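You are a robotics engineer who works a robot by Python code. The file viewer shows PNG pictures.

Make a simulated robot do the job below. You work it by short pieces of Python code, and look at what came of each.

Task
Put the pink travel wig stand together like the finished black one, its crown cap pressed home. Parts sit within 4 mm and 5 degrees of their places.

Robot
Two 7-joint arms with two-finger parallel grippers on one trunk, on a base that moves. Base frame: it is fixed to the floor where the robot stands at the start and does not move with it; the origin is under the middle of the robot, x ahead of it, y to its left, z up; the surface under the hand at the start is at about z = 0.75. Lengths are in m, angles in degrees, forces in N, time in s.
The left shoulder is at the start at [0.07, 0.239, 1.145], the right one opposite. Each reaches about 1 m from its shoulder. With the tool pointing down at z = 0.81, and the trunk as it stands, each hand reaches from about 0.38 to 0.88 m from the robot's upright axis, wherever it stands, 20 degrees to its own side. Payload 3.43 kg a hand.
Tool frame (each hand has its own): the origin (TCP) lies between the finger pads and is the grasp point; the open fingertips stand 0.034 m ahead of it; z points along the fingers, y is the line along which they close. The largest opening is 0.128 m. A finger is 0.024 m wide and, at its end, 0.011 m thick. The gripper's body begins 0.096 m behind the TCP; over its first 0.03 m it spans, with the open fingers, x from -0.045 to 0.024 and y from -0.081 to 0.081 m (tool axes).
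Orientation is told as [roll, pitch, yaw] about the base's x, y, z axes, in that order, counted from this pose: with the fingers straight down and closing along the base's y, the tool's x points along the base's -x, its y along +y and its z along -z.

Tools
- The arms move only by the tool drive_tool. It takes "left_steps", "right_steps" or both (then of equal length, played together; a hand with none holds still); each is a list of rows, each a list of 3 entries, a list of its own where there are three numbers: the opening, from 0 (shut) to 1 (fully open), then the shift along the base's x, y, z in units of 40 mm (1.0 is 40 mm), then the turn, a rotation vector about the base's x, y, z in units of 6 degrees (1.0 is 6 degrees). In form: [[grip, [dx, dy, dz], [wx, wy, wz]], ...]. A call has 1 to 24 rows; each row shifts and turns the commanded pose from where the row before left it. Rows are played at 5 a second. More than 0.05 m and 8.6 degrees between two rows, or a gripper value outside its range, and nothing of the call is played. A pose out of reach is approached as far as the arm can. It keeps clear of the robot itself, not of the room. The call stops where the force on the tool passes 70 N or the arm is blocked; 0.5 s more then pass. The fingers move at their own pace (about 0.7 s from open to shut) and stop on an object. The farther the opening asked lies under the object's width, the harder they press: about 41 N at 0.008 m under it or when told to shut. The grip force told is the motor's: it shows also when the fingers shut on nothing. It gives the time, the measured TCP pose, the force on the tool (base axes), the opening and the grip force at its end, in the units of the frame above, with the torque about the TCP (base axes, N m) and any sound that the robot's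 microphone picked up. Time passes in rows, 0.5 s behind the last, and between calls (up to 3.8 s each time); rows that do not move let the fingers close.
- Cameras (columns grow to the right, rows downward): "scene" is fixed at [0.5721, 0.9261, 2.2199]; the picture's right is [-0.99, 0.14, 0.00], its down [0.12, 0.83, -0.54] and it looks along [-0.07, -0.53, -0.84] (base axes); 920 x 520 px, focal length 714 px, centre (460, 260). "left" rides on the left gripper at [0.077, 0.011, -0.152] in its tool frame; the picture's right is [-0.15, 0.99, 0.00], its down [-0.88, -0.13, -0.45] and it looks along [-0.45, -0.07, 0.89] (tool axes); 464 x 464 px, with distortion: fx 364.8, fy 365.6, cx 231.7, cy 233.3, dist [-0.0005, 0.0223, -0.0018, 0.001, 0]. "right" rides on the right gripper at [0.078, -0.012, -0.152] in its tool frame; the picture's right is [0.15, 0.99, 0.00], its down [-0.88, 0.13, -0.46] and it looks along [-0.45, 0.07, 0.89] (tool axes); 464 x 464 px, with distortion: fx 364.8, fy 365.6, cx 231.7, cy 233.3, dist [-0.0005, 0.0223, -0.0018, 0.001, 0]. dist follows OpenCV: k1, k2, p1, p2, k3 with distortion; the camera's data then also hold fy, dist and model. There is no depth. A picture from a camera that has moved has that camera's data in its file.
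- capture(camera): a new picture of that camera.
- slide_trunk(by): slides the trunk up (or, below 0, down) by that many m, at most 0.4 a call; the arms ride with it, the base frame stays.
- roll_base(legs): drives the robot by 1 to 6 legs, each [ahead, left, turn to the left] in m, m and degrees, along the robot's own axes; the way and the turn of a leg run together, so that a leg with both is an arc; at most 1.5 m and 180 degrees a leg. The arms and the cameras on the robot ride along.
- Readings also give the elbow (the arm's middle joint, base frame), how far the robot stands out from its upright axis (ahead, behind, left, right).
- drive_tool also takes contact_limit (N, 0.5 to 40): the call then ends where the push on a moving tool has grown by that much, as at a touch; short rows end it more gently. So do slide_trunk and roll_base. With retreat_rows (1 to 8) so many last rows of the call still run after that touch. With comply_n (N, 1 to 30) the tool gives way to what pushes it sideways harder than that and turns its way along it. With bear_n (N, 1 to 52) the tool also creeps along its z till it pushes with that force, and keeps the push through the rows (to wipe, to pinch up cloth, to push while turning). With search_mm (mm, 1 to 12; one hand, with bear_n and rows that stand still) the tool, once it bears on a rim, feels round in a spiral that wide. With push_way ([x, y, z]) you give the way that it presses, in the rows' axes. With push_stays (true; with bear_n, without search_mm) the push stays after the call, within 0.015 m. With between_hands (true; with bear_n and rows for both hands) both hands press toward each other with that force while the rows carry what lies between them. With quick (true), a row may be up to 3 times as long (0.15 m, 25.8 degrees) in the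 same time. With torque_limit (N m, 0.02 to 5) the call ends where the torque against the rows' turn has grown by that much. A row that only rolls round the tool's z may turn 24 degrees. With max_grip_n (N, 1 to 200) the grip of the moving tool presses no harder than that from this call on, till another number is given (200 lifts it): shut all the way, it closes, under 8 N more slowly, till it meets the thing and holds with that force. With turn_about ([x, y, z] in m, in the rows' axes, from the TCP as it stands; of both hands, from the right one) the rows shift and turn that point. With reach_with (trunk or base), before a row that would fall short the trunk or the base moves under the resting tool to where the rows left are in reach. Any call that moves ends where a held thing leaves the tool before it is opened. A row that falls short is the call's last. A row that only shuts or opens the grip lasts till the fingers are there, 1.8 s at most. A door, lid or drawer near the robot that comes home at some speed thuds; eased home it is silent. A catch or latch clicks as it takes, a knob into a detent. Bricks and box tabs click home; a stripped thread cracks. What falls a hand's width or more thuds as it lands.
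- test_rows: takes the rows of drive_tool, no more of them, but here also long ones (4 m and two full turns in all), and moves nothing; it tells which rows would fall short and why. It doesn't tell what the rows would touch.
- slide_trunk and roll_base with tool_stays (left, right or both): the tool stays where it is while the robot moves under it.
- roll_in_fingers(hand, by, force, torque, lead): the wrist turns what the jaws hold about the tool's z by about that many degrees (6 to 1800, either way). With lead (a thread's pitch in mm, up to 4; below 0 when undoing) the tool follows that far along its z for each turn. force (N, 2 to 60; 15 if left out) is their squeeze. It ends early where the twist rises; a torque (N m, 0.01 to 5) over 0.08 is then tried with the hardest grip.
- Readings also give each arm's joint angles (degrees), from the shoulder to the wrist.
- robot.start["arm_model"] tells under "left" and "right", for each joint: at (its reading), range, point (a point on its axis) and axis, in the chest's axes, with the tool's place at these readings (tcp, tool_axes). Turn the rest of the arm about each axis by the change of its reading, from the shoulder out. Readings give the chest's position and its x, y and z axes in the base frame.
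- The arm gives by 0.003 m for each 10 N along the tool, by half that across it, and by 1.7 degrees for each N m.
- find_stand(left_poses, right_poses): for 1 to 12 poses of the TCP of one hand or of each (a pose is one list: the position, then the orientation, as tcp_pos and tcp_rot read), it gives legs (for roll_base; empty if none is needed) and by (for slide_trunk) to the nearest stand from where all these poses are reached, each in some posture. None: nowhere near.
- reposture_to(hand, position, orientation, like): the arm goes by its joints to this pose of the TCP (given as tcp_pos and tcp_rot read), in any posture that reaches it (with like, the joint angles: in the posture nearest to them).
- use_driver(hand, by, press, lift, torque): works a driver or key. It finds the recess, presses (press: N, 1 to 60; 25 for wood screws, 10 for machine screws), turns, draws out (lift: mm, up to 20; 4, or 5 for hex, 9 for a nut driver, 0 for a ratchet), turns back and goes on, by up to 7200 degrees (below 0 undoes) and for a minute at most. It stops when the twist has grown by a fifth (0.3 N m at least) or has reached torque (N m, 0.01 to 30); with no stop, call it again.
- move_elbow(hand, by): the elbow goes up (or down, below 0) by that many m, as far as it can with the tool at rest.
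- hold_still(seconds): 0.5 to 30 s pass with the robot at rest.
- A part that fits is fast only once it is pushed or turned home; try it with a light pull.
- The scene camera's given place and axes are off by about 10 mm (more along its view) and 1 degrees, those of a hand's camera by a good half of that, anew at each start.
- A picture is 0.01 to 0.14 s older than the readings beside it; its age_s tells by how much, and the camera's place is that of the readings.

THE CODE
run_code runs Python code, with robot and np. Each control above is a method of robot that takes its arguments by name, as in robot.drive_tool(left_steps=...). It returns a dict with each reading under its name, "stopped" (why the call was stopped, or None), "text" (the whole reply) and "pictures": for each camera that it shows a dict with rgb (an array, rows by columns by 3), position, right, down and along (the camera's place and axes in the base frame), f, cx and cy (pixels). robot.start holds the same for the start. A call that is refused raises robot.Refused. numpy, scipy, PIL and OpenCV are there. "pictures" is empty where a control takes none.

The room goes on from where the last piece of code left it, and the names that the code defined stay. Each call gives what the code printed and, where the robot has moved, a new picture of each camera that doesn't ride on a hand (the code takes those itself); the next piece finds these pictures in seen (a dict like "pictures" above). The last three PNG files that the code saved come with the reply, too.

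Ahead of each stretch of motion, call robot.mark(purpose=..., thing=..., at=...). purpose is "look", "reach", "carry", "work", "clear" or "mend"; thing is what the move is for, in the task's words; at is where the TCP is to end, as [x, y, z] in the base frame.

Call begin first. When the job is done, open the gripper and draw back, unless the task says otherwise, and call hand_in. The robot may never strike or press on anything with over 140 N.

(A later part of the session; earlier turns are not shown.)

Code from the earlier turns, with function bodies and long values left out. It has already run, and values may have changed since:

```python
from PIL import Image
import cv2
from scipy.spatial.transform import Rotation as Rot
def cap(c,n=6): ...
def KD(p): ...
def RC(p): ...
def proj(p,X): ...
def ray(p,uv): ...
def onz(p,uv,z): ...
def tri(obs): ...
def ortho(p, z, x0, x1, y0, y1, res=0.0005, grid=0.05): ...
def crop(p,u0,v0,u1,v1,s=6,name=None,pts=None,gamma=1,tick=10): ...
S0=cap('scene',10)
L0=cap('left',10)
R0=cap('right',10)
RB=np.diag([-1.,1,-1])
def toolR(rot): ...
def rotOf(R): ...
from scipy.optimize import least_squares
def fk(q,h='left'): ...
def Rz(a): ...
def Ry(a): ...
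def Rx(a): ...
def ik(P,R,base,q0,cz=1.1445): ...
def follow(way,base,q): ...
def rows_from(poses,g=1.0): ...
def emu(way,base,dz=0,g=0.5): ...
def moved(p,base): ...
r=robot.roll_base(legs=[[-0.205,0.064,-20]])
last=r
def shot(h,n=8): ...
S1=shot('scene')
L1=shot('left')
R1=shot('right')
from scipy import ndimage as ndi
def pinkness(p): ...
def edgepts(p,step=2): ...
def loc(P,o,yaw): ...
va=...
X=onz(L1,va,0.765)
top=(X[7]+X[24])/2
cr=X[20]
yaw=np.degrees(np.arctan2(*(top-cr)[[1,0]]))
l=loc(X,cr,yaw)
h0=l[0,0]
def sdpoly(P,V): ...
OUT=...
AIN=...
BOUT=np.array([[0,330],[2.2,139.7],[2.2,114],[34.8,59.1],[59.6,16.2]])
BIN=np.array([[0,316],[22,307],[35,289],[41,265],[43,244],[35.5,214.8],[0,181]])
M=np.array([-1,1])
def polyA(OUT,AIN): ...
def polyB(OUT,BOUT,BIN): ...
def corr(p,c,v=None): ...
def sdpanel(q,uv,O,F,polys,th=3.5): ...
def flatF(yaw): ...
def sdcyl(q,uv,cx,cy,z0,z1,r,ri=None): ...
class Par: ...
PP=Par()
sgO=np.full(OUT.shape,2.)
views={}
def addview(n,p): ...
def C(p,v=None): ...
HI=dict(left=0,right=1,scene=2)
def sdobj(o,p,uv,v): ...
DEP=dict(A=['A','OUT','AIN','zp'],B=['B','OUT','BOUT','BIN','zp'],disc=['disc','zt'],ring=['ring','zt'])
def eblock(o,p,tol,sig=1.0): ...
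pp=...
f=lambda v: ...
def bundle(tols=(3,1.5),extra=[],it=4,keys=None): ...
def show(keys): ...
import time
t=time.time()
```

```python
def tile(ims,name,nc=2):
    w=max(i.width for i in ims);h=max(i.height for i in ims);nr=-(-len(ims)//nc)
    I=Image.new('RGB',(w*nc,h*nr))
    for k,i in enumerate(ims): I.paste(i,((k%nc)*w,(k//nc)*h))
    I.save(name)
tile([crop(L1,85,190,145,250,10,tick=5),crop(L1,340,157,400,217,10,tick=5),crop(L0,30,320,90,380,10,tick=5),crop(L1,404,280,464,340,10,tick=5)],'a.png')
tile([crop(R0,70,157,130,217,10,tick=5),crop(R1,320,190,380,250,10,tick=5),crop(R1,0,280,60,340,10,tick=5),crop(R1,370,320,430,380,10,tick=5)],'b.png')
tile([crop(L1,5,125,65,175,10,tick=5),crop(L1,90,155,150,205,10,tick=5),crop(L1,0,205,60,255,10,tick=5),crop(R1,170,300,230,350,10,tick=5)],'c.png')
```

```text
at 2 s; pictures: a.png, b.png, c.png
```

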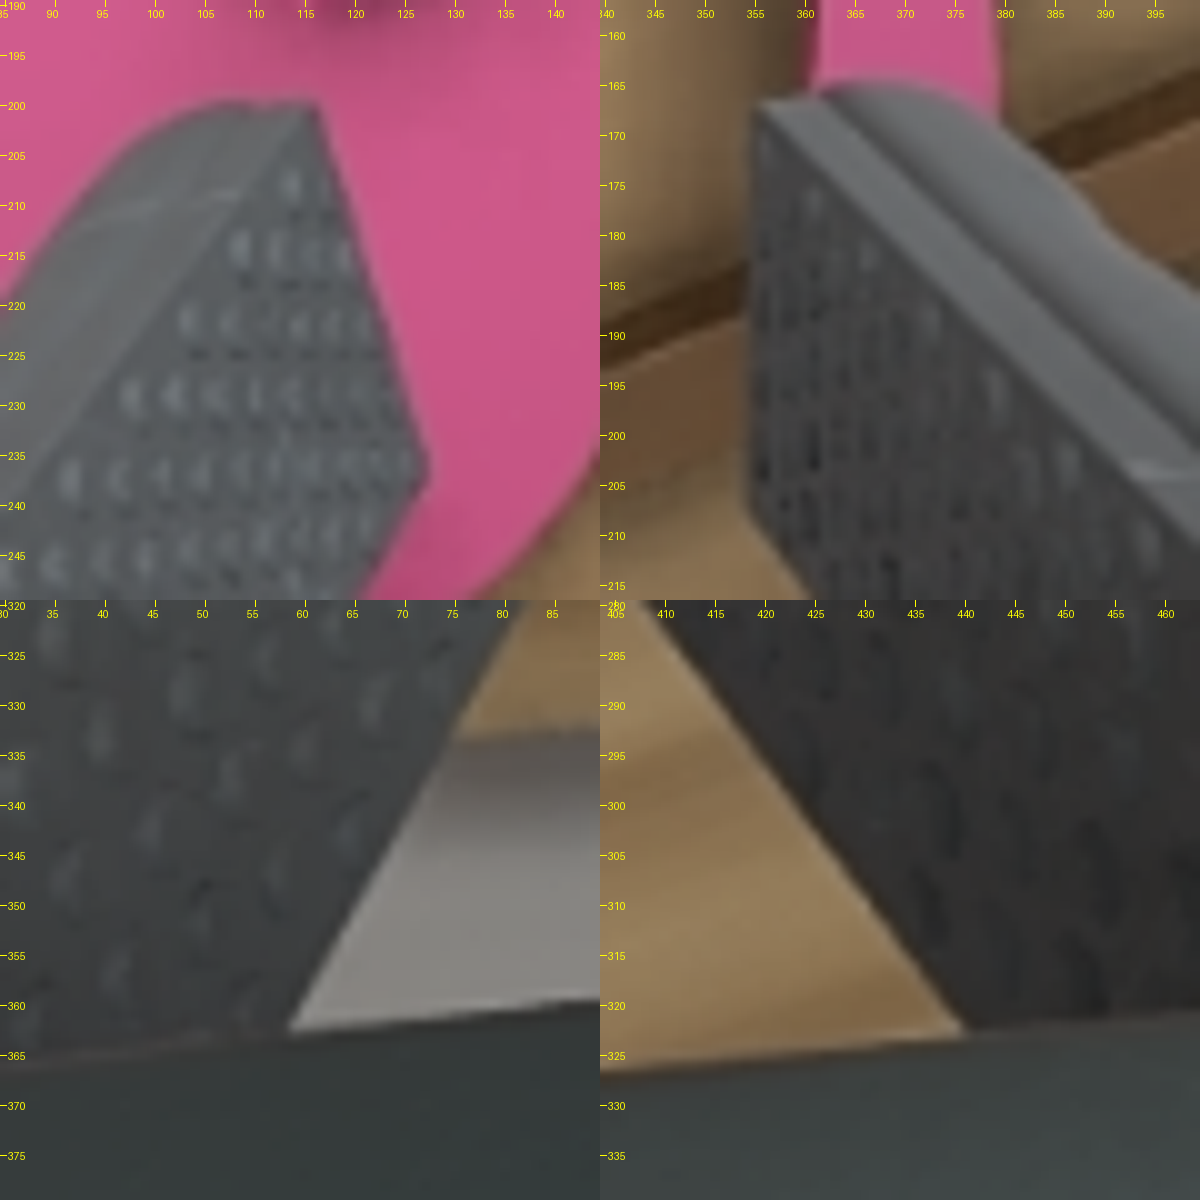

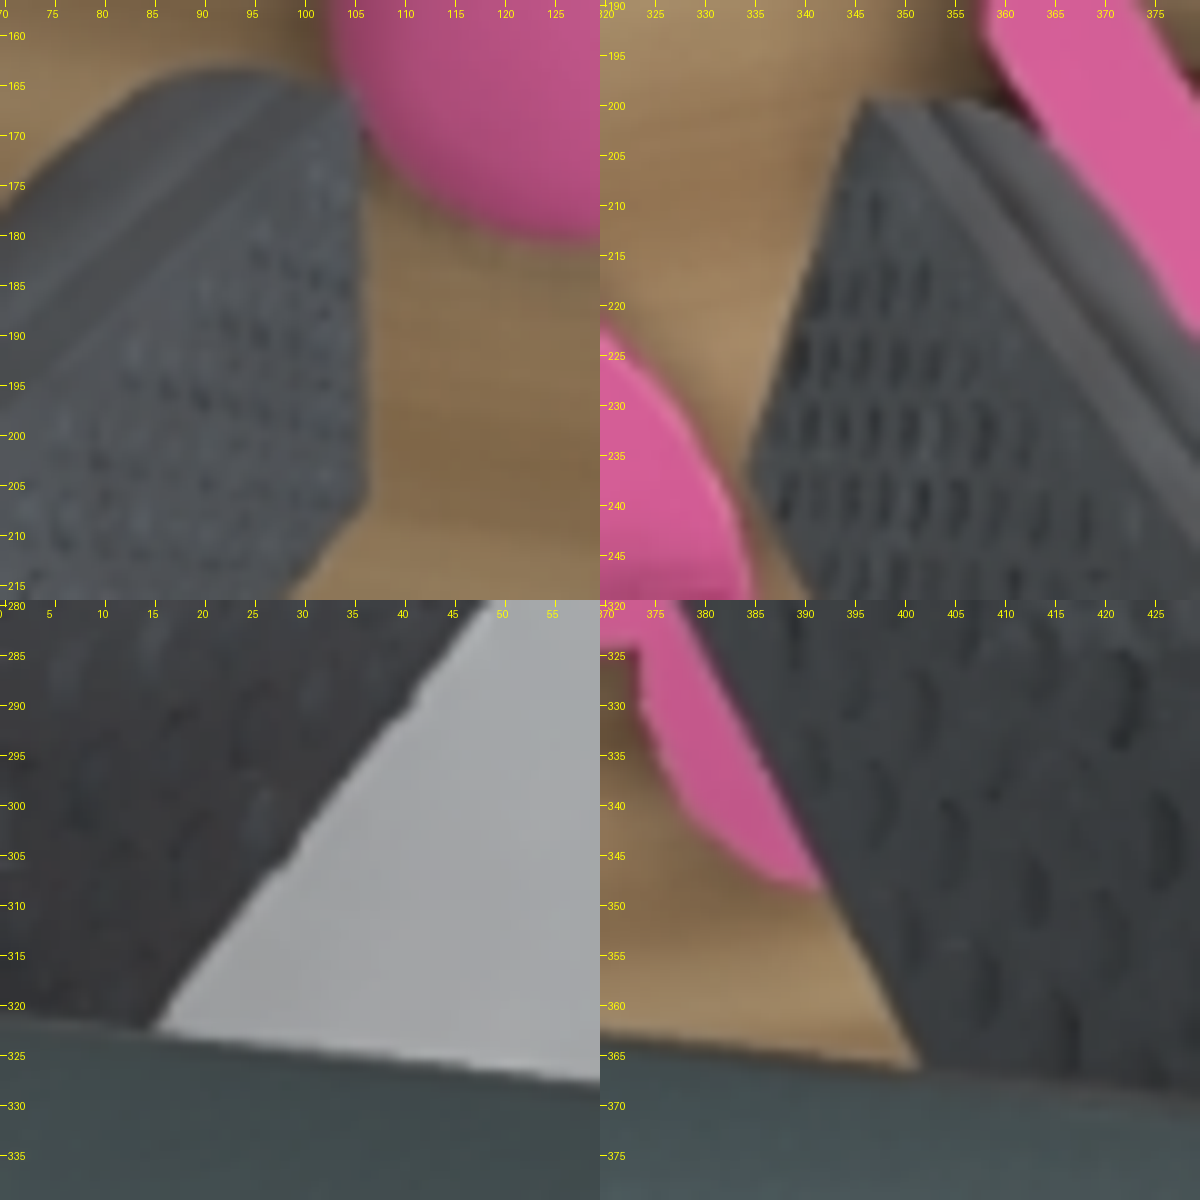

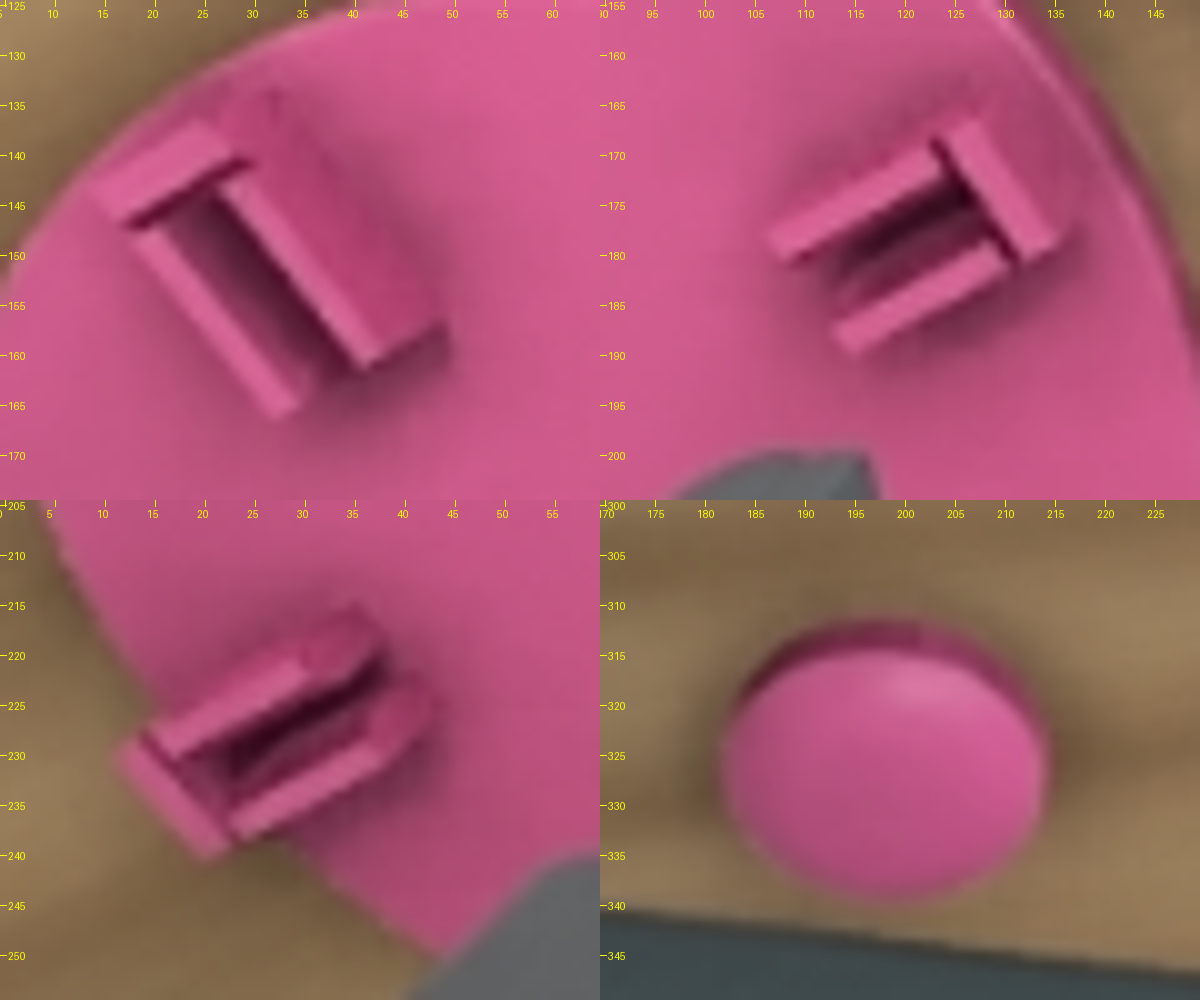

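```python
def orth(R): u,s,vt=np.linalg.svd(R);return u@vt
MT={'left':(np.array([0.0773,0.0113,-0.1523]),orth(sum(RC(p)@p['R'] for p in(L0,L1))+sum(np.diag([-1,1,1])@RC(p)@p['R']@np.diag([1,-1,1]) for p in(R0,R1)))),
    'right':(np.array([0.0778,-0.0117,-0.1523]),orth(sum(RC(p)@p['R'] for p in(R0,R1))))}
def toolcam(h):
    p=dict(L0 if h=='left' else R0);p['position']=MT[h][0];p['right'],p['down'],p['along']=MT[h][1];p['name']=None;return p
FO={'left':([(116.2,199.7),(127.7,237),(354.7,166.6),(354.2,207.8)],[(58.5,362.7),(440.3,323)]),'right':([(105.3,165.8),(106.3,206.7),(345.7,199.2),(334.3,236.7)],[(14.5,322.8),(402,366.5)])}
def fblock(h):
    def f(v):
        q=C(toolcam(h),v);w,z,x=v['fing']/1000
        r=(proj(q,[(x,-w,z),(-x,-w,z),(x,w,z),(-x,w,z)])-FO[h][0]).ravel().tolist()
        for s,e in zip((-1,1),FO[h][1]):
            d=ray(q,e)[0];n=np.cross(np.array([-x,s*w,0])-q['position'],[0,0,1]);r.append(d@n/np.linalg.norm(n)*365*0.5)
        return np.array(r)/0.7
    f.c=3;return f,[h,'fing']
PP.add('sock',[0,773,58,85,8,4.5,81],[5,5,5,5,2,2,4])
# (view, socket angle, radius idx, width idx, side, uv)
SO=[(L1,180,2,4,1,(32.5,166.5)),(L1,180,2,5,1,(35,165)),(L1,180,2,5,-1,(41,161.5)),(L1,180,2,4,-1,(43.3,160)),(L1,180,3,4,1,(13.5,143)),(L1,180,3,4,-1,(24.5,136.3)),(L1,180,6,4,1,(17,147)),(L1,180,6,4,-1,(28,140.2)),
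(L1,90,2,4,1,(106,178)),(L1,90,2,5,1,(108,181)),(L1,90,2,5,-1,(112.7,187.3)),(L1,90,2,4,-1,(114.7,190)),(L1,90,3,4,1,(127,166)),(L1,90,3,4,-1,(135.5,178.5)),(L1,90,6,4,1,(123.7,168)),(L1,90,6,4,-1,(132,180.7)),
(L1,-90,2,4,-1,(29,220)),(L1,-90,2,5,-1,(31,222)),(L1,-90,2,5,1,(36,229)),(L1,-90,2,4,1,(38,231)),(L1,-90,3,4,-1,(11.3,230)),(L1,-90,3,4,1,(20,240.5)),
(R0,180,2,4,1,(249,48.5)),(R0,180,2,4,-1,(263,50.5)),(R0,180,3,4,1,(253.5,19.7)),(R0,180,3,4,-1,(267.7,22)),
(R0,0,2,4,-1,(234.5,145)),(R0,0,2,4,1,(246.3,147)),(R0,0,3,4,-1,(231.2,166.8)),(R0,0,3,4,1,(243.2,168.5)),
(R0,-90,2,4,-1,(203.5,85.5)),(R0,-90,2,4,1,(202,100.3)),(R0,-90,3,4,-1,(179.3,82.3)),(R0,-90,3,4,1,(178.3,97)),
(R0,90,2,4,1,(294.3,100.8)),(R0,90,2,4,-1,(291.3,114.7)),(R0,90,3,4,1,(317,104.3)),(R0,90,3,4,-1,(313.8,117.8))]
def sockpt(v,a,ri,wi,s):
    k=v['sock'];return (Rz(a+k[0])@[k[ri],s*k[wi],0]+[v['disc'][0],v['disc'][1],k[1]])/1000
def sf(v):
    cs={};r=[]
    for p,a,ri,wi,s,uv in SO:
        if p['name'] not in cs: cs[p['name']]=C(p,v)
        r+=list(proj(cs[p['name']],sockpt(v,a,ri,wi,s))[0]-uv)
    return np.array(r)/0.5
sf.c=2
EX=[fblock('left'),fblock('right'),(sf,['left','right','L1','R0','sock','disc'])]
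rs=bundle((1.5,),EX)
for r_ in rs: print(r_.round(1))
show(['left','right','scene','A','B','zp','zt','disc','ring','sock','fing'])
def com(polys):
    U,H=np.meshgrid(np.arange(-80,80,2.),np.arange(0,340,2.));P=np.c_[U.ravel(),H.ravel()]
    m=sdpoly(P,polys[0])<0
    if len(polys)>1: m&=sdpoly(P,polys[1])>0
    return P[m].mean(0),m.sum()*4
v=PP.v;PA=polyA(v['OUT'],v['AIN']);PB=polyB(v['OUT'],v['BOUT'],v['BIN']);print(com(PA),com(PB))
```

```text
[('S0', 'A', 149, 0.32), ('S0', 'B', 122, 0.31), ('S0', 'disc', 66, 0.32), ('S0', 'ring', 130, 0.3), ('S1', 'A', 161, 0.25), ('S1', 'B', 204, 0.27), ('S1', 'disc', 47, 0.42), ('S1', 'ring', 130, 0.3), ('L0', 'A', 365, 0.18), ('L0', 'B', 340, 0.18), ('L0', 'disc', 14, 0.38), ('L0', 'ring', 130, 0.37), ('L1', 'A', 529, 0.2), ('L1', 'B', 278, 0.24), ('L1', 'disc', 145, 0.22), ('L1', 'ring', 79, 0.26), ('R0', 'A', 379, 0.2), ('R0', 'B', 72, 0.23), ('R0', 'disc', 210, 0.2), ('R0', 'ring', 182, 0.34), ('R1', 'A', 152, 0.32), ('R1', 'disc', 147, 0.17)]
[-0.1 -0.5  0.1 -0.2  0.   0.3  0.  -0.  -0.1  0.2]
[ 0.2 -0.2 -0.3  0.1  0.2 -0.1 -0.3  0.5  0.1 -0. ]
[-0.6 -0.1 -0.6 -0.  -0.1 -0.3  0.3 -0.3 -0.1  0.2  0.9 -0.5 -0.8  0.1
  0.2 -0.2 -0.2 -0.3 -0.3 -0.8 -0.2 -0.1 -0.4 -0.2  0.1  0.5 -0.2  0.3
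 -0.4  0.4 -0.2 -0.3  0.3 -0.1  0.5  0.7  0.8 -1.4  0.9 -0.6 -1.1 -0.1
  0.4 -0.2  0.9  0.1  0.3  0.7  0.8 -0.2  0.7  0.1  0.3  0.6  1.2  0.3
  0.4 -0.1  0.2 -0.  -0.4  2.1 -0.3  0.4  0.4  0.8  0.3 -0.4  0.2  0.6
  0.4 -0.2  0.6  0.8  0.4  0.6]
left [-1.66, 0.31, -0.54, 0.17, 0.08, 0.29] +- [0.42, 0.5, 1.59, 0.1, 0.1, 0.09]
right [5.02, 1.19, 1.23, 0.11, 0.33, 0.03] +- [0.43, 0.52, 1.61, 0.11, 0.1, 0.09]
scene [-6.06, 1.2, 11.08, 0.64, -0.29, -0.56] +- [3.1, 2.11, 2.87, 0.06, 0.1, 0.09]
A [205.73, 95.02, -2.27] +- [0.79, 0.56, 0.1]
B [212.59, 270.58, -2.17] +- [0.86, 0.69, 0.11]
zp [766.21, 3.08] +- [1.56, 0.29]
zt [750.58] +- [1.58]
disc [318.5, -109.58, 89.75, 5.81] +- [0.8, 0.54, 0.24, 0.59]
ring [640.49, -37.38, 65.32, 54.23, 12.95] +- [1.0, 0.71, 0.26, 0.3, 0.53]
sock [-0.23, 773.14, 56.27, 85.08, 8.04, 4.45, 80.33] +- [0.12, 1.61, 0.17, 0.22, 0.11, 0.24, 0.3]
fing [64.84, 34.01, 11.77] +- [0.52, 0.68, 0.15]
(array([  0.        , 154.37942122]), np.int64(14928)) (array([  0.        , 161.25705247]), np.int64(15172))
at 2 s; pictures: none, as the robot has not moved
```

```python
from scipy.interpolate import PchipInterpolator
from scipy.spatial.transform import RotationSpline
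def cur(h='left'):
    p=robot.capture(camera=h)['pictures'][h]
    Rc=RC(p).T@MT[h][1];Tc=p['position']-Rc@MT[h][0]
    return (Tc+np.array(last[h+'_tcp_pos']))/2,orth(Rc+toolR(last[h+'_tcp_rot']))
def plan(poses,step=0.04,ang=7.5,blend=0.25,nmin=2):
    # dense polyline, corners rounded, eased timing
    L=[max(np.linalg.norm(np.array(b[0])-a[0])/step,np.degrees(Rot.from_matrix(b[1]@a[1].T).magnitude())/ang,1e-3) for a,b in zip(poses[:-1],poses[1:])]
    s=np.r_[0,np.cumsum(L)];S=s[-1]
    from scipy.spatial.transform import Slerp
    sl=Slerp(s,Rot.from_matrix([p[1] for p in poses]));P=np.array([p[0] for p in poses],float)
    n=max(int(np.ceil(S+(1.0 if S>1.5 else 0))),nmin)
    w=np.ones(n)
    if n>=3: w[0]=w[-1]=0.5
    ts=np.r_[0,np.cumsum(w)]/w.sum()*S;out=[]
    for t in ts:
        t=min(t,S);b=min(blend*4,t,S-t);tt=np.clip(t+np.linspace(-b,b,9),0,S)
        out.append((np.array([np.interp(tt,s,P[:,i]).mean() for i in range(3)]),sl(tt).mean().as_matrix()))
    return out
G={'left':1.0}
def brief(r,h='left'):
    print('stopped:',r['stopped']);print('\n'.join(l for l in r['text'].split('\n') if not l.startswith(('right_','trunk','robot x','stands','chest a'))))
def go(way,g=None,test=False,hold=0,gspan=(0,1),start=None,pk={},**kw):
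    global last
    poses=plan([start or cur()]+list(way),**pk);n=len(poses)-1
    g=G['left'] if g is None else g
    gs=np.interp(np.arange(1,n+1)/n,gspan,[G['left'],g])
    rows=rows_from(poses,gs)+[[float(g),[0,0,0],[0,0,0]]]*hold
    if test:
        k=-(-n//24);pz=poses[::k]+([poses[-1]] if n%k else [])
        print(n,'rows:',robot.test_rows(left_steps=rows_from(pz,g))['text']);return poses
    for i in range(0,len(rows),24):
        last=robot.drive_tool(left_steps=rows[i:i+24],**kw)
        if last['stopped']: break
    G['left']=g;brief(last);return last
def graspPose(o,tilt,clear=2.5,hc=139.5):
    v=PP.v;R=Rz(v[o][2])@Ry(tilt)@RB
    zc=v['zt'][0]+clear;dep=v['zp'][0]-zc;t=np.radians(tilt)
    # chord ends relative to the lowest corner (along the panel's h)
    a=dep*np.tan(t);b=max(-dep/np.tan(t),a-23.6/np.cos(t))
    corner=np.r_[v[o][:2],zc]+Rz(v[o][2])@[hc-(a+b)/2,0,0]
    return corner/1000-R@[-0.0118,0,0.034],R
TA,RA=graspPose('A',45);print(TA,rotOf(RA))
pre=(TA+[0.022,0,0.04],RA)
go([pre],0.62,test=True)
robot.mark(purpose="reach",thing="pink panel with the open top",at=TA.tolist())
go([pre],0.62)
L2=shot('left');S2=shot('scene');R2=shot('right')
crop(L2,0,0,464,400,2,'a.png',tick=20)
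print(cur(),pre[0])
```

```text
[0.36080849 0.08885728 0.78546949] [ 0.         45.         -2.27465332]
8 rows: every row is in reach
stopped: None
time: 4.9
left_tcp_pos: [0.384, 0.0881, 0.8253]
left_tcp_rot: [0.1, 44.9, -2.2]
left_ft_force: [0.5, 0.5, -0.5]
left_torque: [0.0, -0.03, -0.01]
left_grip_width: 0.0789
left_grasp_force: 0.1
left_joint angles: [77.3, 32.4, -91.3, 75.8, 120.6, -101.5, 62.2]
left_elbow: [0.3739, 0.364, 1.0583]
left joints allow a turn about the tool's z of: [240.0, -130.0]
chest position: [-0.1875, 0.0979, 1.1451]
(array([0.38297078, 0.08794105, 0.82568146]), array([[-0.7075898 ,  0.04070171, -0.70545024],
       [ 0.02759457,  0.99916983,  0.02996992],
       [ 0.70608442,  0.00173981, -0.70812553]])) [0.38280849 0.08885728 0.82546949]
at 5 s; pictures: scene, a.png
```

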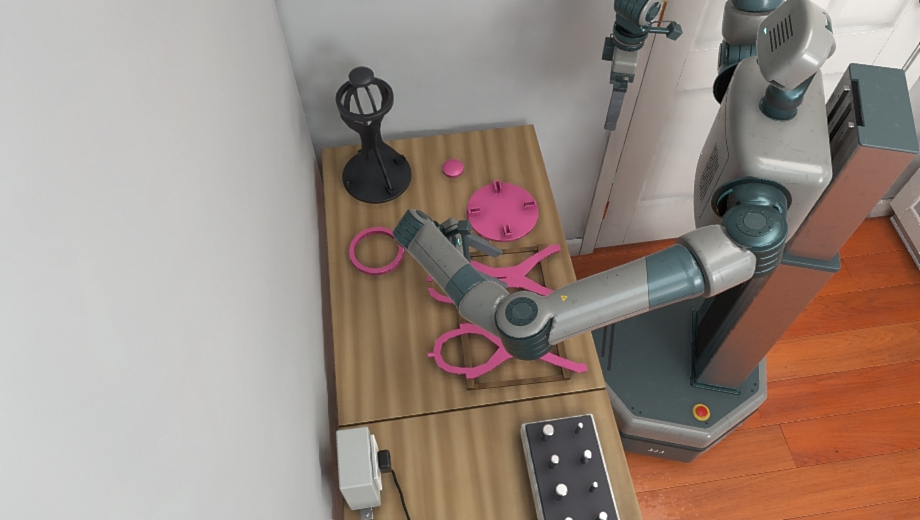

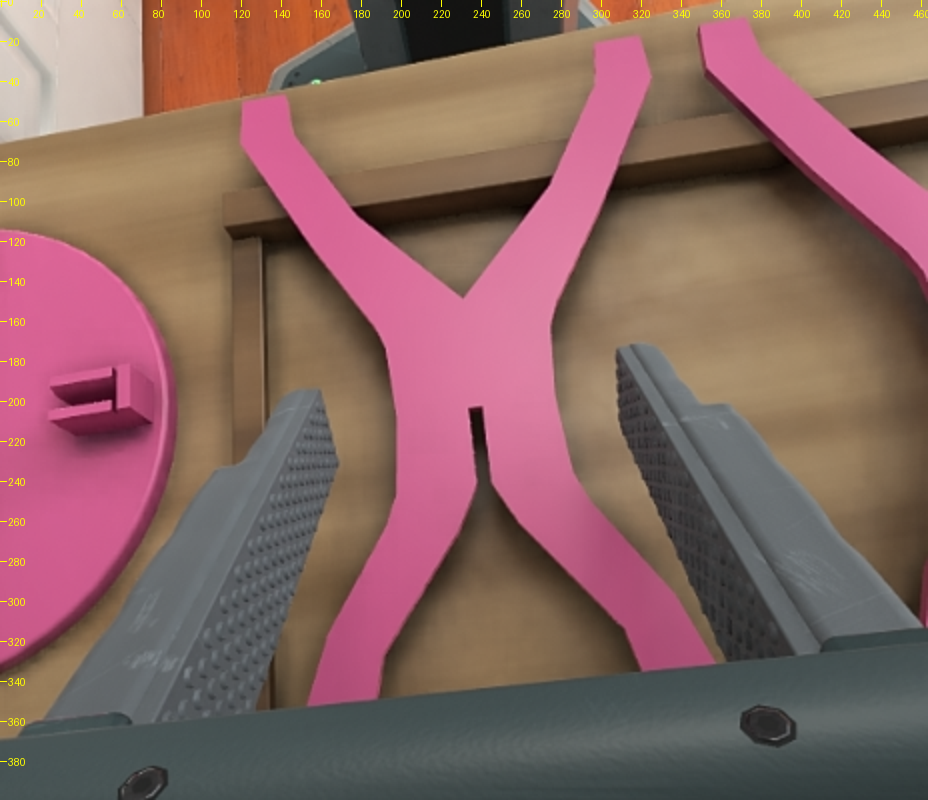

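```python
def reg(n,objs):
    p=globals()[n];p['E']=edgepts(p);p['objs']=objs;addview(n,p)
    if p['hand']!='scene':
        # prior of the view's pose: mean of the camera's reading and the TCP reading
        h=p['hand'];Rr=MT[h][1]@p['R'].T;pr=p['T']+p['R']@MT[h][0]
        d=np.r_[RC(p)@(pr-p['position'])*1000,Rot.from_matrix(Rr@RC(p).T).as_rotvec(degrees=True)]/2
        PP.add(n,d,[0.5]*3+[0.1]*3)
for n in('L0','L1','R0','R1'): reg(n,['A','B','disc','ring'])
reg('L2',['A','B','disc']);reg('R2',['A','disc']);reg('S2',['A','B','disc'])
rs=bundle((3,1.5),EX,it=3)
show(['left','right','scene','A','B','zp','zt','disc','ring','sock','fing','L2','R2'])
def toolOf(p):
    q=C(p);t=C(toolcam(p['hand']));R=RC(q).T@RC(t);return q['position']-R@t['position'],R
TA,RA=graspPose('A',45);print(TA,rotOf(RA));T,R=toolOf(L2);print(T,rotOf(R))
crop(L2,10,165,100,235,10,'a.png',pts=proj(C(L2),[sockpt(PP.v,90,a,b,s) for a,b in((2,4),(2,5),(3,4),(6,4)) for s in(1,-1)]))
```

```text
[('S0', 'A', 149, 0.32), ('S0', 'B', 122, 0.31), ('S0', 'disc', 66, 0.31), ('S0', 'ring', 130, 0.3), ('S1', 'A', 161, 0.25), ('S1', 'B', 204, 0.26), ('S1', 'disc', 47, 0.43), ('S1', 'ring', 130, 0.3), ('L0', 'A', 365, 0.19), ('L0', 'B', 340, 0.19), ('L0', 'disc', 14, 0.33), ('L0', 'ring', 129, 0.35), ('L1', 'A', 529, 0.21), ('L1', 'B', 278, 0.27), ('L1', 'disc', 145, 0.22), ('L1', 'ring', 79, 0.26), ('R0', 'A', 379, 0.2), ('R0', 'B', 72, 0.23), ('R0', 'disc', 210, 0.2), ('R0', 'ring', 182, 0.35), ('R1', 'A', 152, 0.33), ('R1', 'disc', 147, 0.17), ('L2', 'A', 581, 0.31), ('L2', 'B', 134, 0.49), ('L2', 'disc', 132, 0.18), ('R2', 'A', 150, 0.29), ('R2', 'disc', 148, 0.19), ('S2', 'A', 146, 0.36), ('S2', 'B', 184, 0.28), ('S2', 'disc', 90, 0.33)]
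left [-1.67, 0.4, -1.19, 0.18, 0.07, 0.24] +- [0.32, 0.39, 0.87, 0.08, 0.07, 0.08]
right [4.95, 1.23, 0.82, 0.12, 0.31, -0.01] +- [0.39, 0.45, 0.98, 0.09, 0.09, 0.08]
scene [-7.4, 0.58, 11.32, 0.65, -0.33, -0.57] +- [2.59, 1.47, 2.37, 0.05, 0.09, 0.08]
A [205.77, 94.9, -2.28] +- [0.47, 0.43, 0.08]
B [212.79, 270.56, -2.21] +- [0.55, 0.52, 0.08]
zp [766.69, 3.3] +- [0.86, 0.21]
zt [750.9] +- [0.89]
disc [318.62, -109.58, 89.69, 5.97] +- [0.48, 0.41, 0.17, 0.46]
ring [640.43, -37.55, 65.27, 54.2, 13.05] +- [0.69, 0.55, 0.21, 0.23, 0.5]
sock [-0.24, 773.67, 56.23, 85.02, 8.04, 4.45, 80.3] +- [0.11, 0.91, 0.16, 0.2, 0.11, 0.24, 0.29]
fing [64.97, 33.88, 11.79] +- [0.35, 0.65, 0.14]
L2 [0.73, 1.07, 0.0, 0.1, 0.0, 0.03] +- [0.36, 0.46, 0.37, 0.08, 0.07, 0.06]
R2 [0.22, 0.32, -0.02, -0.03, 0.05, -0.09] +- [0.46, 0.45, 0.42, 0.07, 0.07, 0.07]
[0.3608475  0.08873301 0.78578997] [-1.98784668e-16  4.50000000e+01 -2.27569610e+00]
[0.383321   0.0882712  0.82558052] [ 0.17801807 44.84154276 -2.23177337]
at 5 s; pictures: a.png
```

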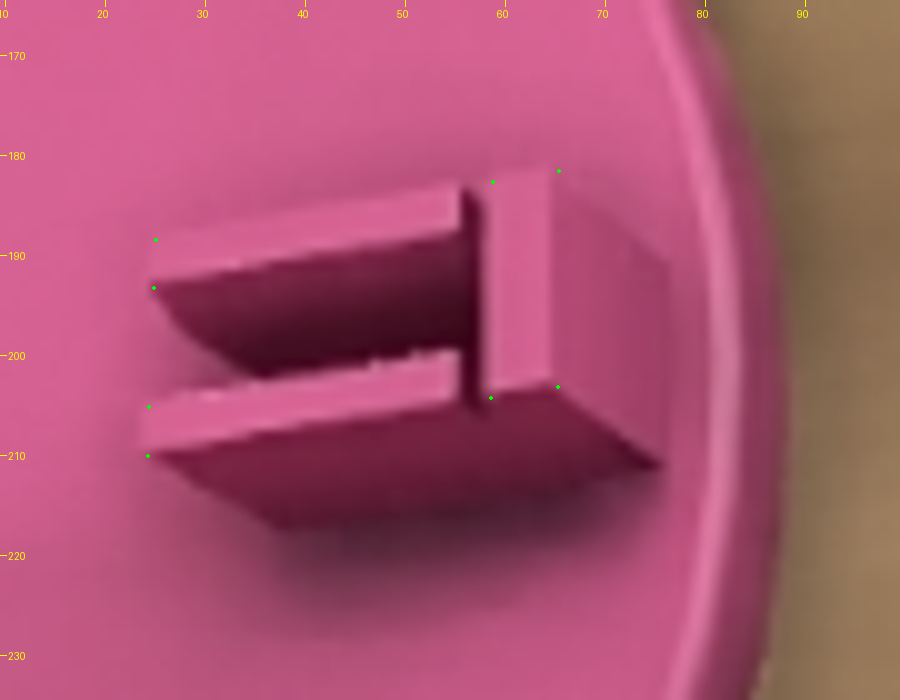

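```python
r=go([(TA,RA)],start=toolOf(L2),pk=dict(step=0.02),contact_limit=8)
if not r['stopped']:
    last=robot.drive_tool(left_steps=[[0,[0,0,0],[0,0,0]]],max_grip_n=35);G['left']=0;brief(last)
L3=shot('left');crop(L3,0,0,464,400,2,'a.png',tick=20)
```

```text
stopped: None
time: 7.1
left_tcp_pos: [0.3608, 0.0888, 0.7866]
left_tcp_rot: [0.1, 44.9, -2.3]
left_ft_force: [-0.9, 0.1, -0.1]
left_torque: [0.01, -0.01, 0.0]
left_grip_width: 0.0789
left_grasp_force: 0.1
left_joint angles: [73.7, 32.8, -91.8, 78.3, 118.4, -97.8, 62.7]
left_elbow: [0.3696, 0.3701, 1.0392]
left joints allow a turn about the tool's z of: [240.0, -130.0]
chest position: [-0.1875, 0.0979, 1.1451]
stopped: None
time: 8.4
left_tcp_pos: [0.3608, 0.0886, 0.7863]
left_tcp_rot: [-0.1, 45.1, -2.5]
left_ft_force: [-0.8, 0.3, -0.2]
left_mean force: [-0.01, 0.03, 0.4]
left_torque: [-0.05, 0.0, -0.03]
left_grip_width: 0.0532
left_grasp_force: 32.1
left_joint angles: [73.6, 32.8, -91.6, 78.2, 118.5, -97.9, 62.4]
left_elbow: [0.365, 0.3701, 1.0377]
left joints allow a turn about the tool's z of: [240.0, -130.0]
chest position: [-0.1875, 0.0979, 1.1451]
at 8 s; pictures: scene, a.png
```

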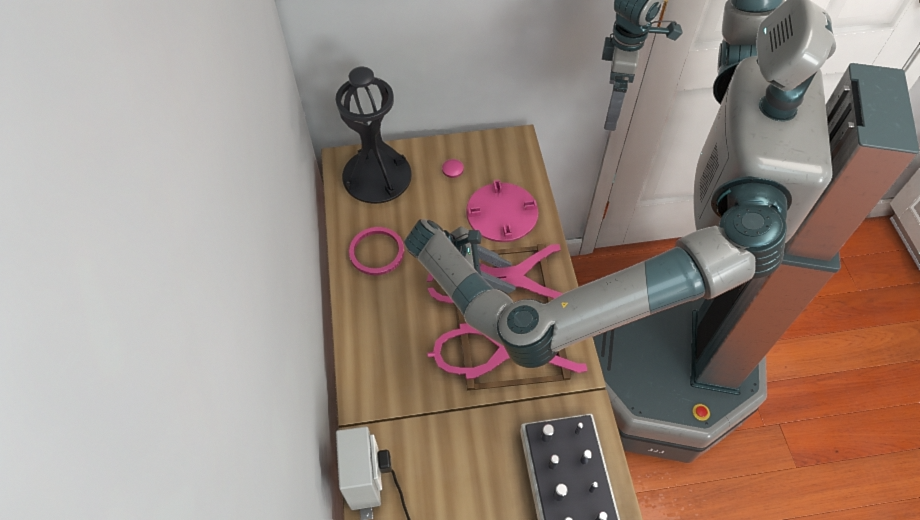

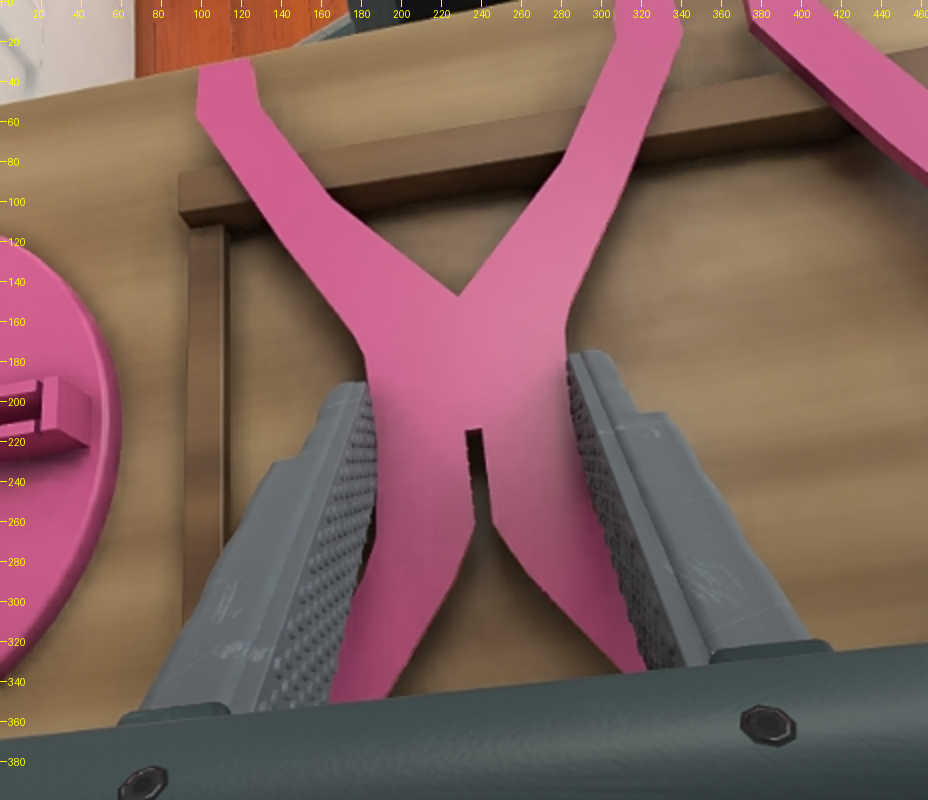

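```python
def polys(o):
    v=PP.v;return polyA(v['OUT'],v['AIN']) if o=='A' else polyB(v['OUT'],v['BOUT'],v['BIN'])
def fitpanel(o,obs,O,F,tols=(6,3,1.5),prior=(20,10)):
    # obs: list of (camera, edge points); turns are about the waist
    pl=polys(o);th=PP.v['zp'][1];piv=O+F@[0,0.14,0];x=np.zeros(6)
    def pose(x):
        Fn=F@Rot.from_rotvec(x[3:],degrees=True).as_matrix();return piv+F@x[:3]/1000-Fn@[0,0.14,0],Fn
    for tol in tols:
        sel=[(q,E[np.abs(sdpanel(q,E,*pose(x),pl,th))<tol]) for q,E in obs];sel=[s for s in sel if len(s[1])]
        s=least_squares(lambda x:np.concatenate([sdpanel(q,E,*pose(x),pl,th) for q,E in sel]+[x[:3]/prior[0],x[3:]/prior[1]]),x,loss='soft_l1',f_scale=0.4,diff_step=None);x=s.x
    print('fit',o,x.round(2),[(len(E),round(float(np.std(sdpanel(q,E,*pose(x),pl,th))),2)) for q,E in sel])
    return pose(x)
def verts(o,O,F,n=0):
    V=np.vstack(polys(o))/1000;return O+np.c_[V,np.full(len(V),n)]@F.T
def flat(o): v=PP.v;return np.r_[v[o][:2],v['zp'][0]]/1000,flatF(v[o][2])
reg('L3',['B','disc']);bundle((3,1.5),keys=['L3']);show(['L3'])
T,R=toolOf(L3);O,F=flat('A')
Oh,Fh=fitpanel('A',[(C(toolcam('left')),L3['E'])],R.T@(O-T),R.T@F)
print(Oh,Fh)
def seat(ang):
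    v=PP.v  # n points along ang
    return np.r_[v['disc'][:2],v['zt'][0]+v['disc'][3]]/1000,Rz(ang+v['sock'][0])@np.array([[0,0,1],[-1,0,0],[0,1,0.]])@np.diag([-1,1,1])
OS,FS=seat(0);print(FS,np.linalg.det(FS))
def toolFor(O,F): R=F@Fh.T;return O-R@Oh,R
TP,RP=toolFor(OS,FS);print(TP,RP[:,2],rotOf(RP))
way=[(T+[0,0,0.07],R),(np.array([0.355,0.06,0.935]),R@Rz(35)),(np.array([0.345,-0.02,0.975]),R@Rz(100)),(TP+[0,0,0.065],RP@Rz(-8)),(TP+[0,0,0.032],RP)]
ps=go(way,test=True,pk=dict(ang=8.3))
for P_,R_ in ps:
    V=verts('A',P_+R_@Oh,R_@Fh);print(V.min(0).round(3),V.max(0).round(3))
```

```text
[('S0', 'A', 149, 0.32), ('S0', 'B', 122, 0.31), ('S0', 'disc', 66, 0.31), ('S0', 'ring', 130, 0.3), ('S1', 'A', 161, 0.25), ('S1', 'B', 204, 0.26), ('S1', 'disc', 47, 0.43), ('S1', 'ring', 130, 0.3), ('L0', 'A', 365, 0.19), ('L0', 'B', 340, 0.19), ('L0', 'disc', 14, 0.32), ('L0', 'ring', 129, 0.35), ('L1', 'A', 529, 0.21), ('L1', 'B', 278, 0.27), ('L1', 'disc', 145, 0.22), ('L1', 'ring', 79, 0.26), ('R0', 'A', 379, 0.2), ('R0', 'B', 72, 0.23), ('R0', 'disc', 210, 0.2), ('R0', 'ring', 182, 0.35), ('R1', 'A', 152, 0.33), ('R1', 'disc', 147, 0.17), ('L2', 'A', 581, 0.31), ('L2', 'B', 134, 0.49), ('L2', 'disc', 132, 0.18), ('R2', 'A', 150, 0.29), ('R2', 'disc', 148, 0.19), ('S2', 'A', 146, 0.36), ('S2', 'B', 184, 0.28), ('S2', 'disc', 90, 0.33), ('L3', 'B', 74, 0.56), ('L3', 'disc', 114, 0.15)]
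L3 [-0.62, 0.11, -0.12, 0.07, 0.09, 0.2] +- [0.35, 0.32, 0.24, 0.08, 0.07, 0.06]
fit A [ 0.88 -0.46  0.11 -0.    0.01  0.11] [(512, 0.4)]
[ 0.09565936 -0.00044458  0.12449191] [[-3.18036106e-03 -7.06164937e-01  7.08040230e-01]
 [-9.99994925e-01  2.37972928e-03 -2.11833096e-03]
 [-1.89053011e-04 -7.08043373e-01 -7.06168922e-01]]
[[ 0.00411418  0.          0.99999154]
 [ 0.99999154  0.         -0.00411418]
 [ 0.          1.          0.        ]] 0.9999999999999998
[ 0.33879796 -0.10978095  0.91257104] [-0.70616372  0.00271625 -0.70804337] [  0.19257003 -44.92373456 179.50691606]
25 rows: every row is in reach
[0.202 0.016 0.766] [0.532 0.172 0.767]
[0.202 0.016 0.786] [0.532 0.172 0.786]
[0.201 0.015 0.82 ] [0.532 0.172 0.823]
[0.197 0.005 0.842] [0.531 0.175 0.854]
[ 0.19  -0.012  0.852] [0.527 0.179 0.88 ]
[ 0.185 -0.027  0.86 ] [0.522 0.182 0.907]
[ 0.182 -0.04   0.867] [0.517 0.183 0.934]
[ 0.18  -0.056  0.867] [0.51  0.179 0.956]
[ 0.18  -0.073  0.862] [0.502 0.172 0.974]
[ 0.182 -0.09   0.855] [0.492 0.162 0.99 ]
[ 0.185 -0.106  0.848] [0.481 0.15  1.006]
[ 0.19  -0.119  0.841] [0.469 0.135 1.022]
[ 0.196 -0.13   0.835] [0.456 0.118 1.038]
[ 0.204 -0.141  0.829] [0.443 0.099 1.056]
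[ 0.212 -0.151  0.824] [0.43  0.093 1.072]
[ 0.222 -0.159  0.819] [0.417 0.092 1.087]
[ 0.233 -0.167  0.813] [0.405 0.087 1.099]
[ 0.244 -0.173  0.808] [0.394 0.081 1.11 ]
[ 0.255 -0.176  0.804] [0.382 0.072 1.12 ]
[ 0.266 -0.179  0.802] [0.371 0.06  1.128]
[ 0.277 -0.181  0.802] [0.36  0.046 1.135]
[ 0.288 -0.185  0.803] [0.349 0.03  1.14 ]
[ 0.298 -0.187  0.807] [0.339 0.012 1.144]
[ 0.307 -0.187  0.809] [ 0.33  -0.008  1.145]
[ 0.315 -0.182  0.802] [ 0.322 -0.026  1.132]
[ 0.318 -0.188  0.789] [ 0.319 -0.032  1.115]
at 8 s; pictures: scene
```

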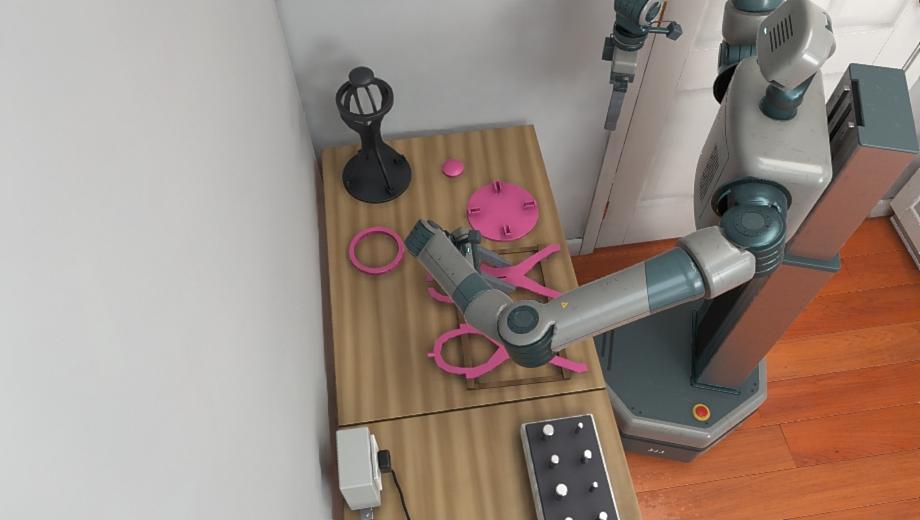

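```python
way=[(T+[0,0,0.055],R),(np.array([0.355,0.06,0.935]),R@Rz(35)),(np.array([0.345,-0.02,0.98]),R@Rz(100)),(TP+[0,0,0.068],RP@Rz(-9)),(TP+[0,0,0.032],RP)]
ps=go(way,test=True,pk=dict(ang=8.5))
robot.mark(purpose="carry",thing="pink panel with the open top",at=TP.tolist())
go(way,pk=dict(ang=8.5))
L4=shot('left');S4=shot('scene');R4=shot('right')
crop(L4,0,0,464,400,2,'a.png',tick=20);crop(R4,200,190,360,370,6,'b.png');crop(S4,440,80,560,250,6,'c.png')
```

```text
24 rows: every row is in reach
stopped: None
time: 14.5
left_tcp_pos: [0.3392, -0.1096, 0.9434]
left_tcp_rot: [-0.2, -45.2, 179.9]
left_ft_force: [-0.5, 0.1, -0.6]
left_torque: [-0.01, -0.03, 0.03]
left_grip_width: 0.0527
left_grasp_force: 31.8
left_joint angles: [81.0, 10.6, -77.4, 64.8, 121.8, -106.9, -98.5]
left_elbow: [0.3718, 0.2003, 1.0845]
left joints allow a turn about the tool's z of: [70.0, -290.0]
chest position: [-0.186, 0.0981, 1.1452]
at 14 s; pictures: scene, a.png, b.png, c.png
```

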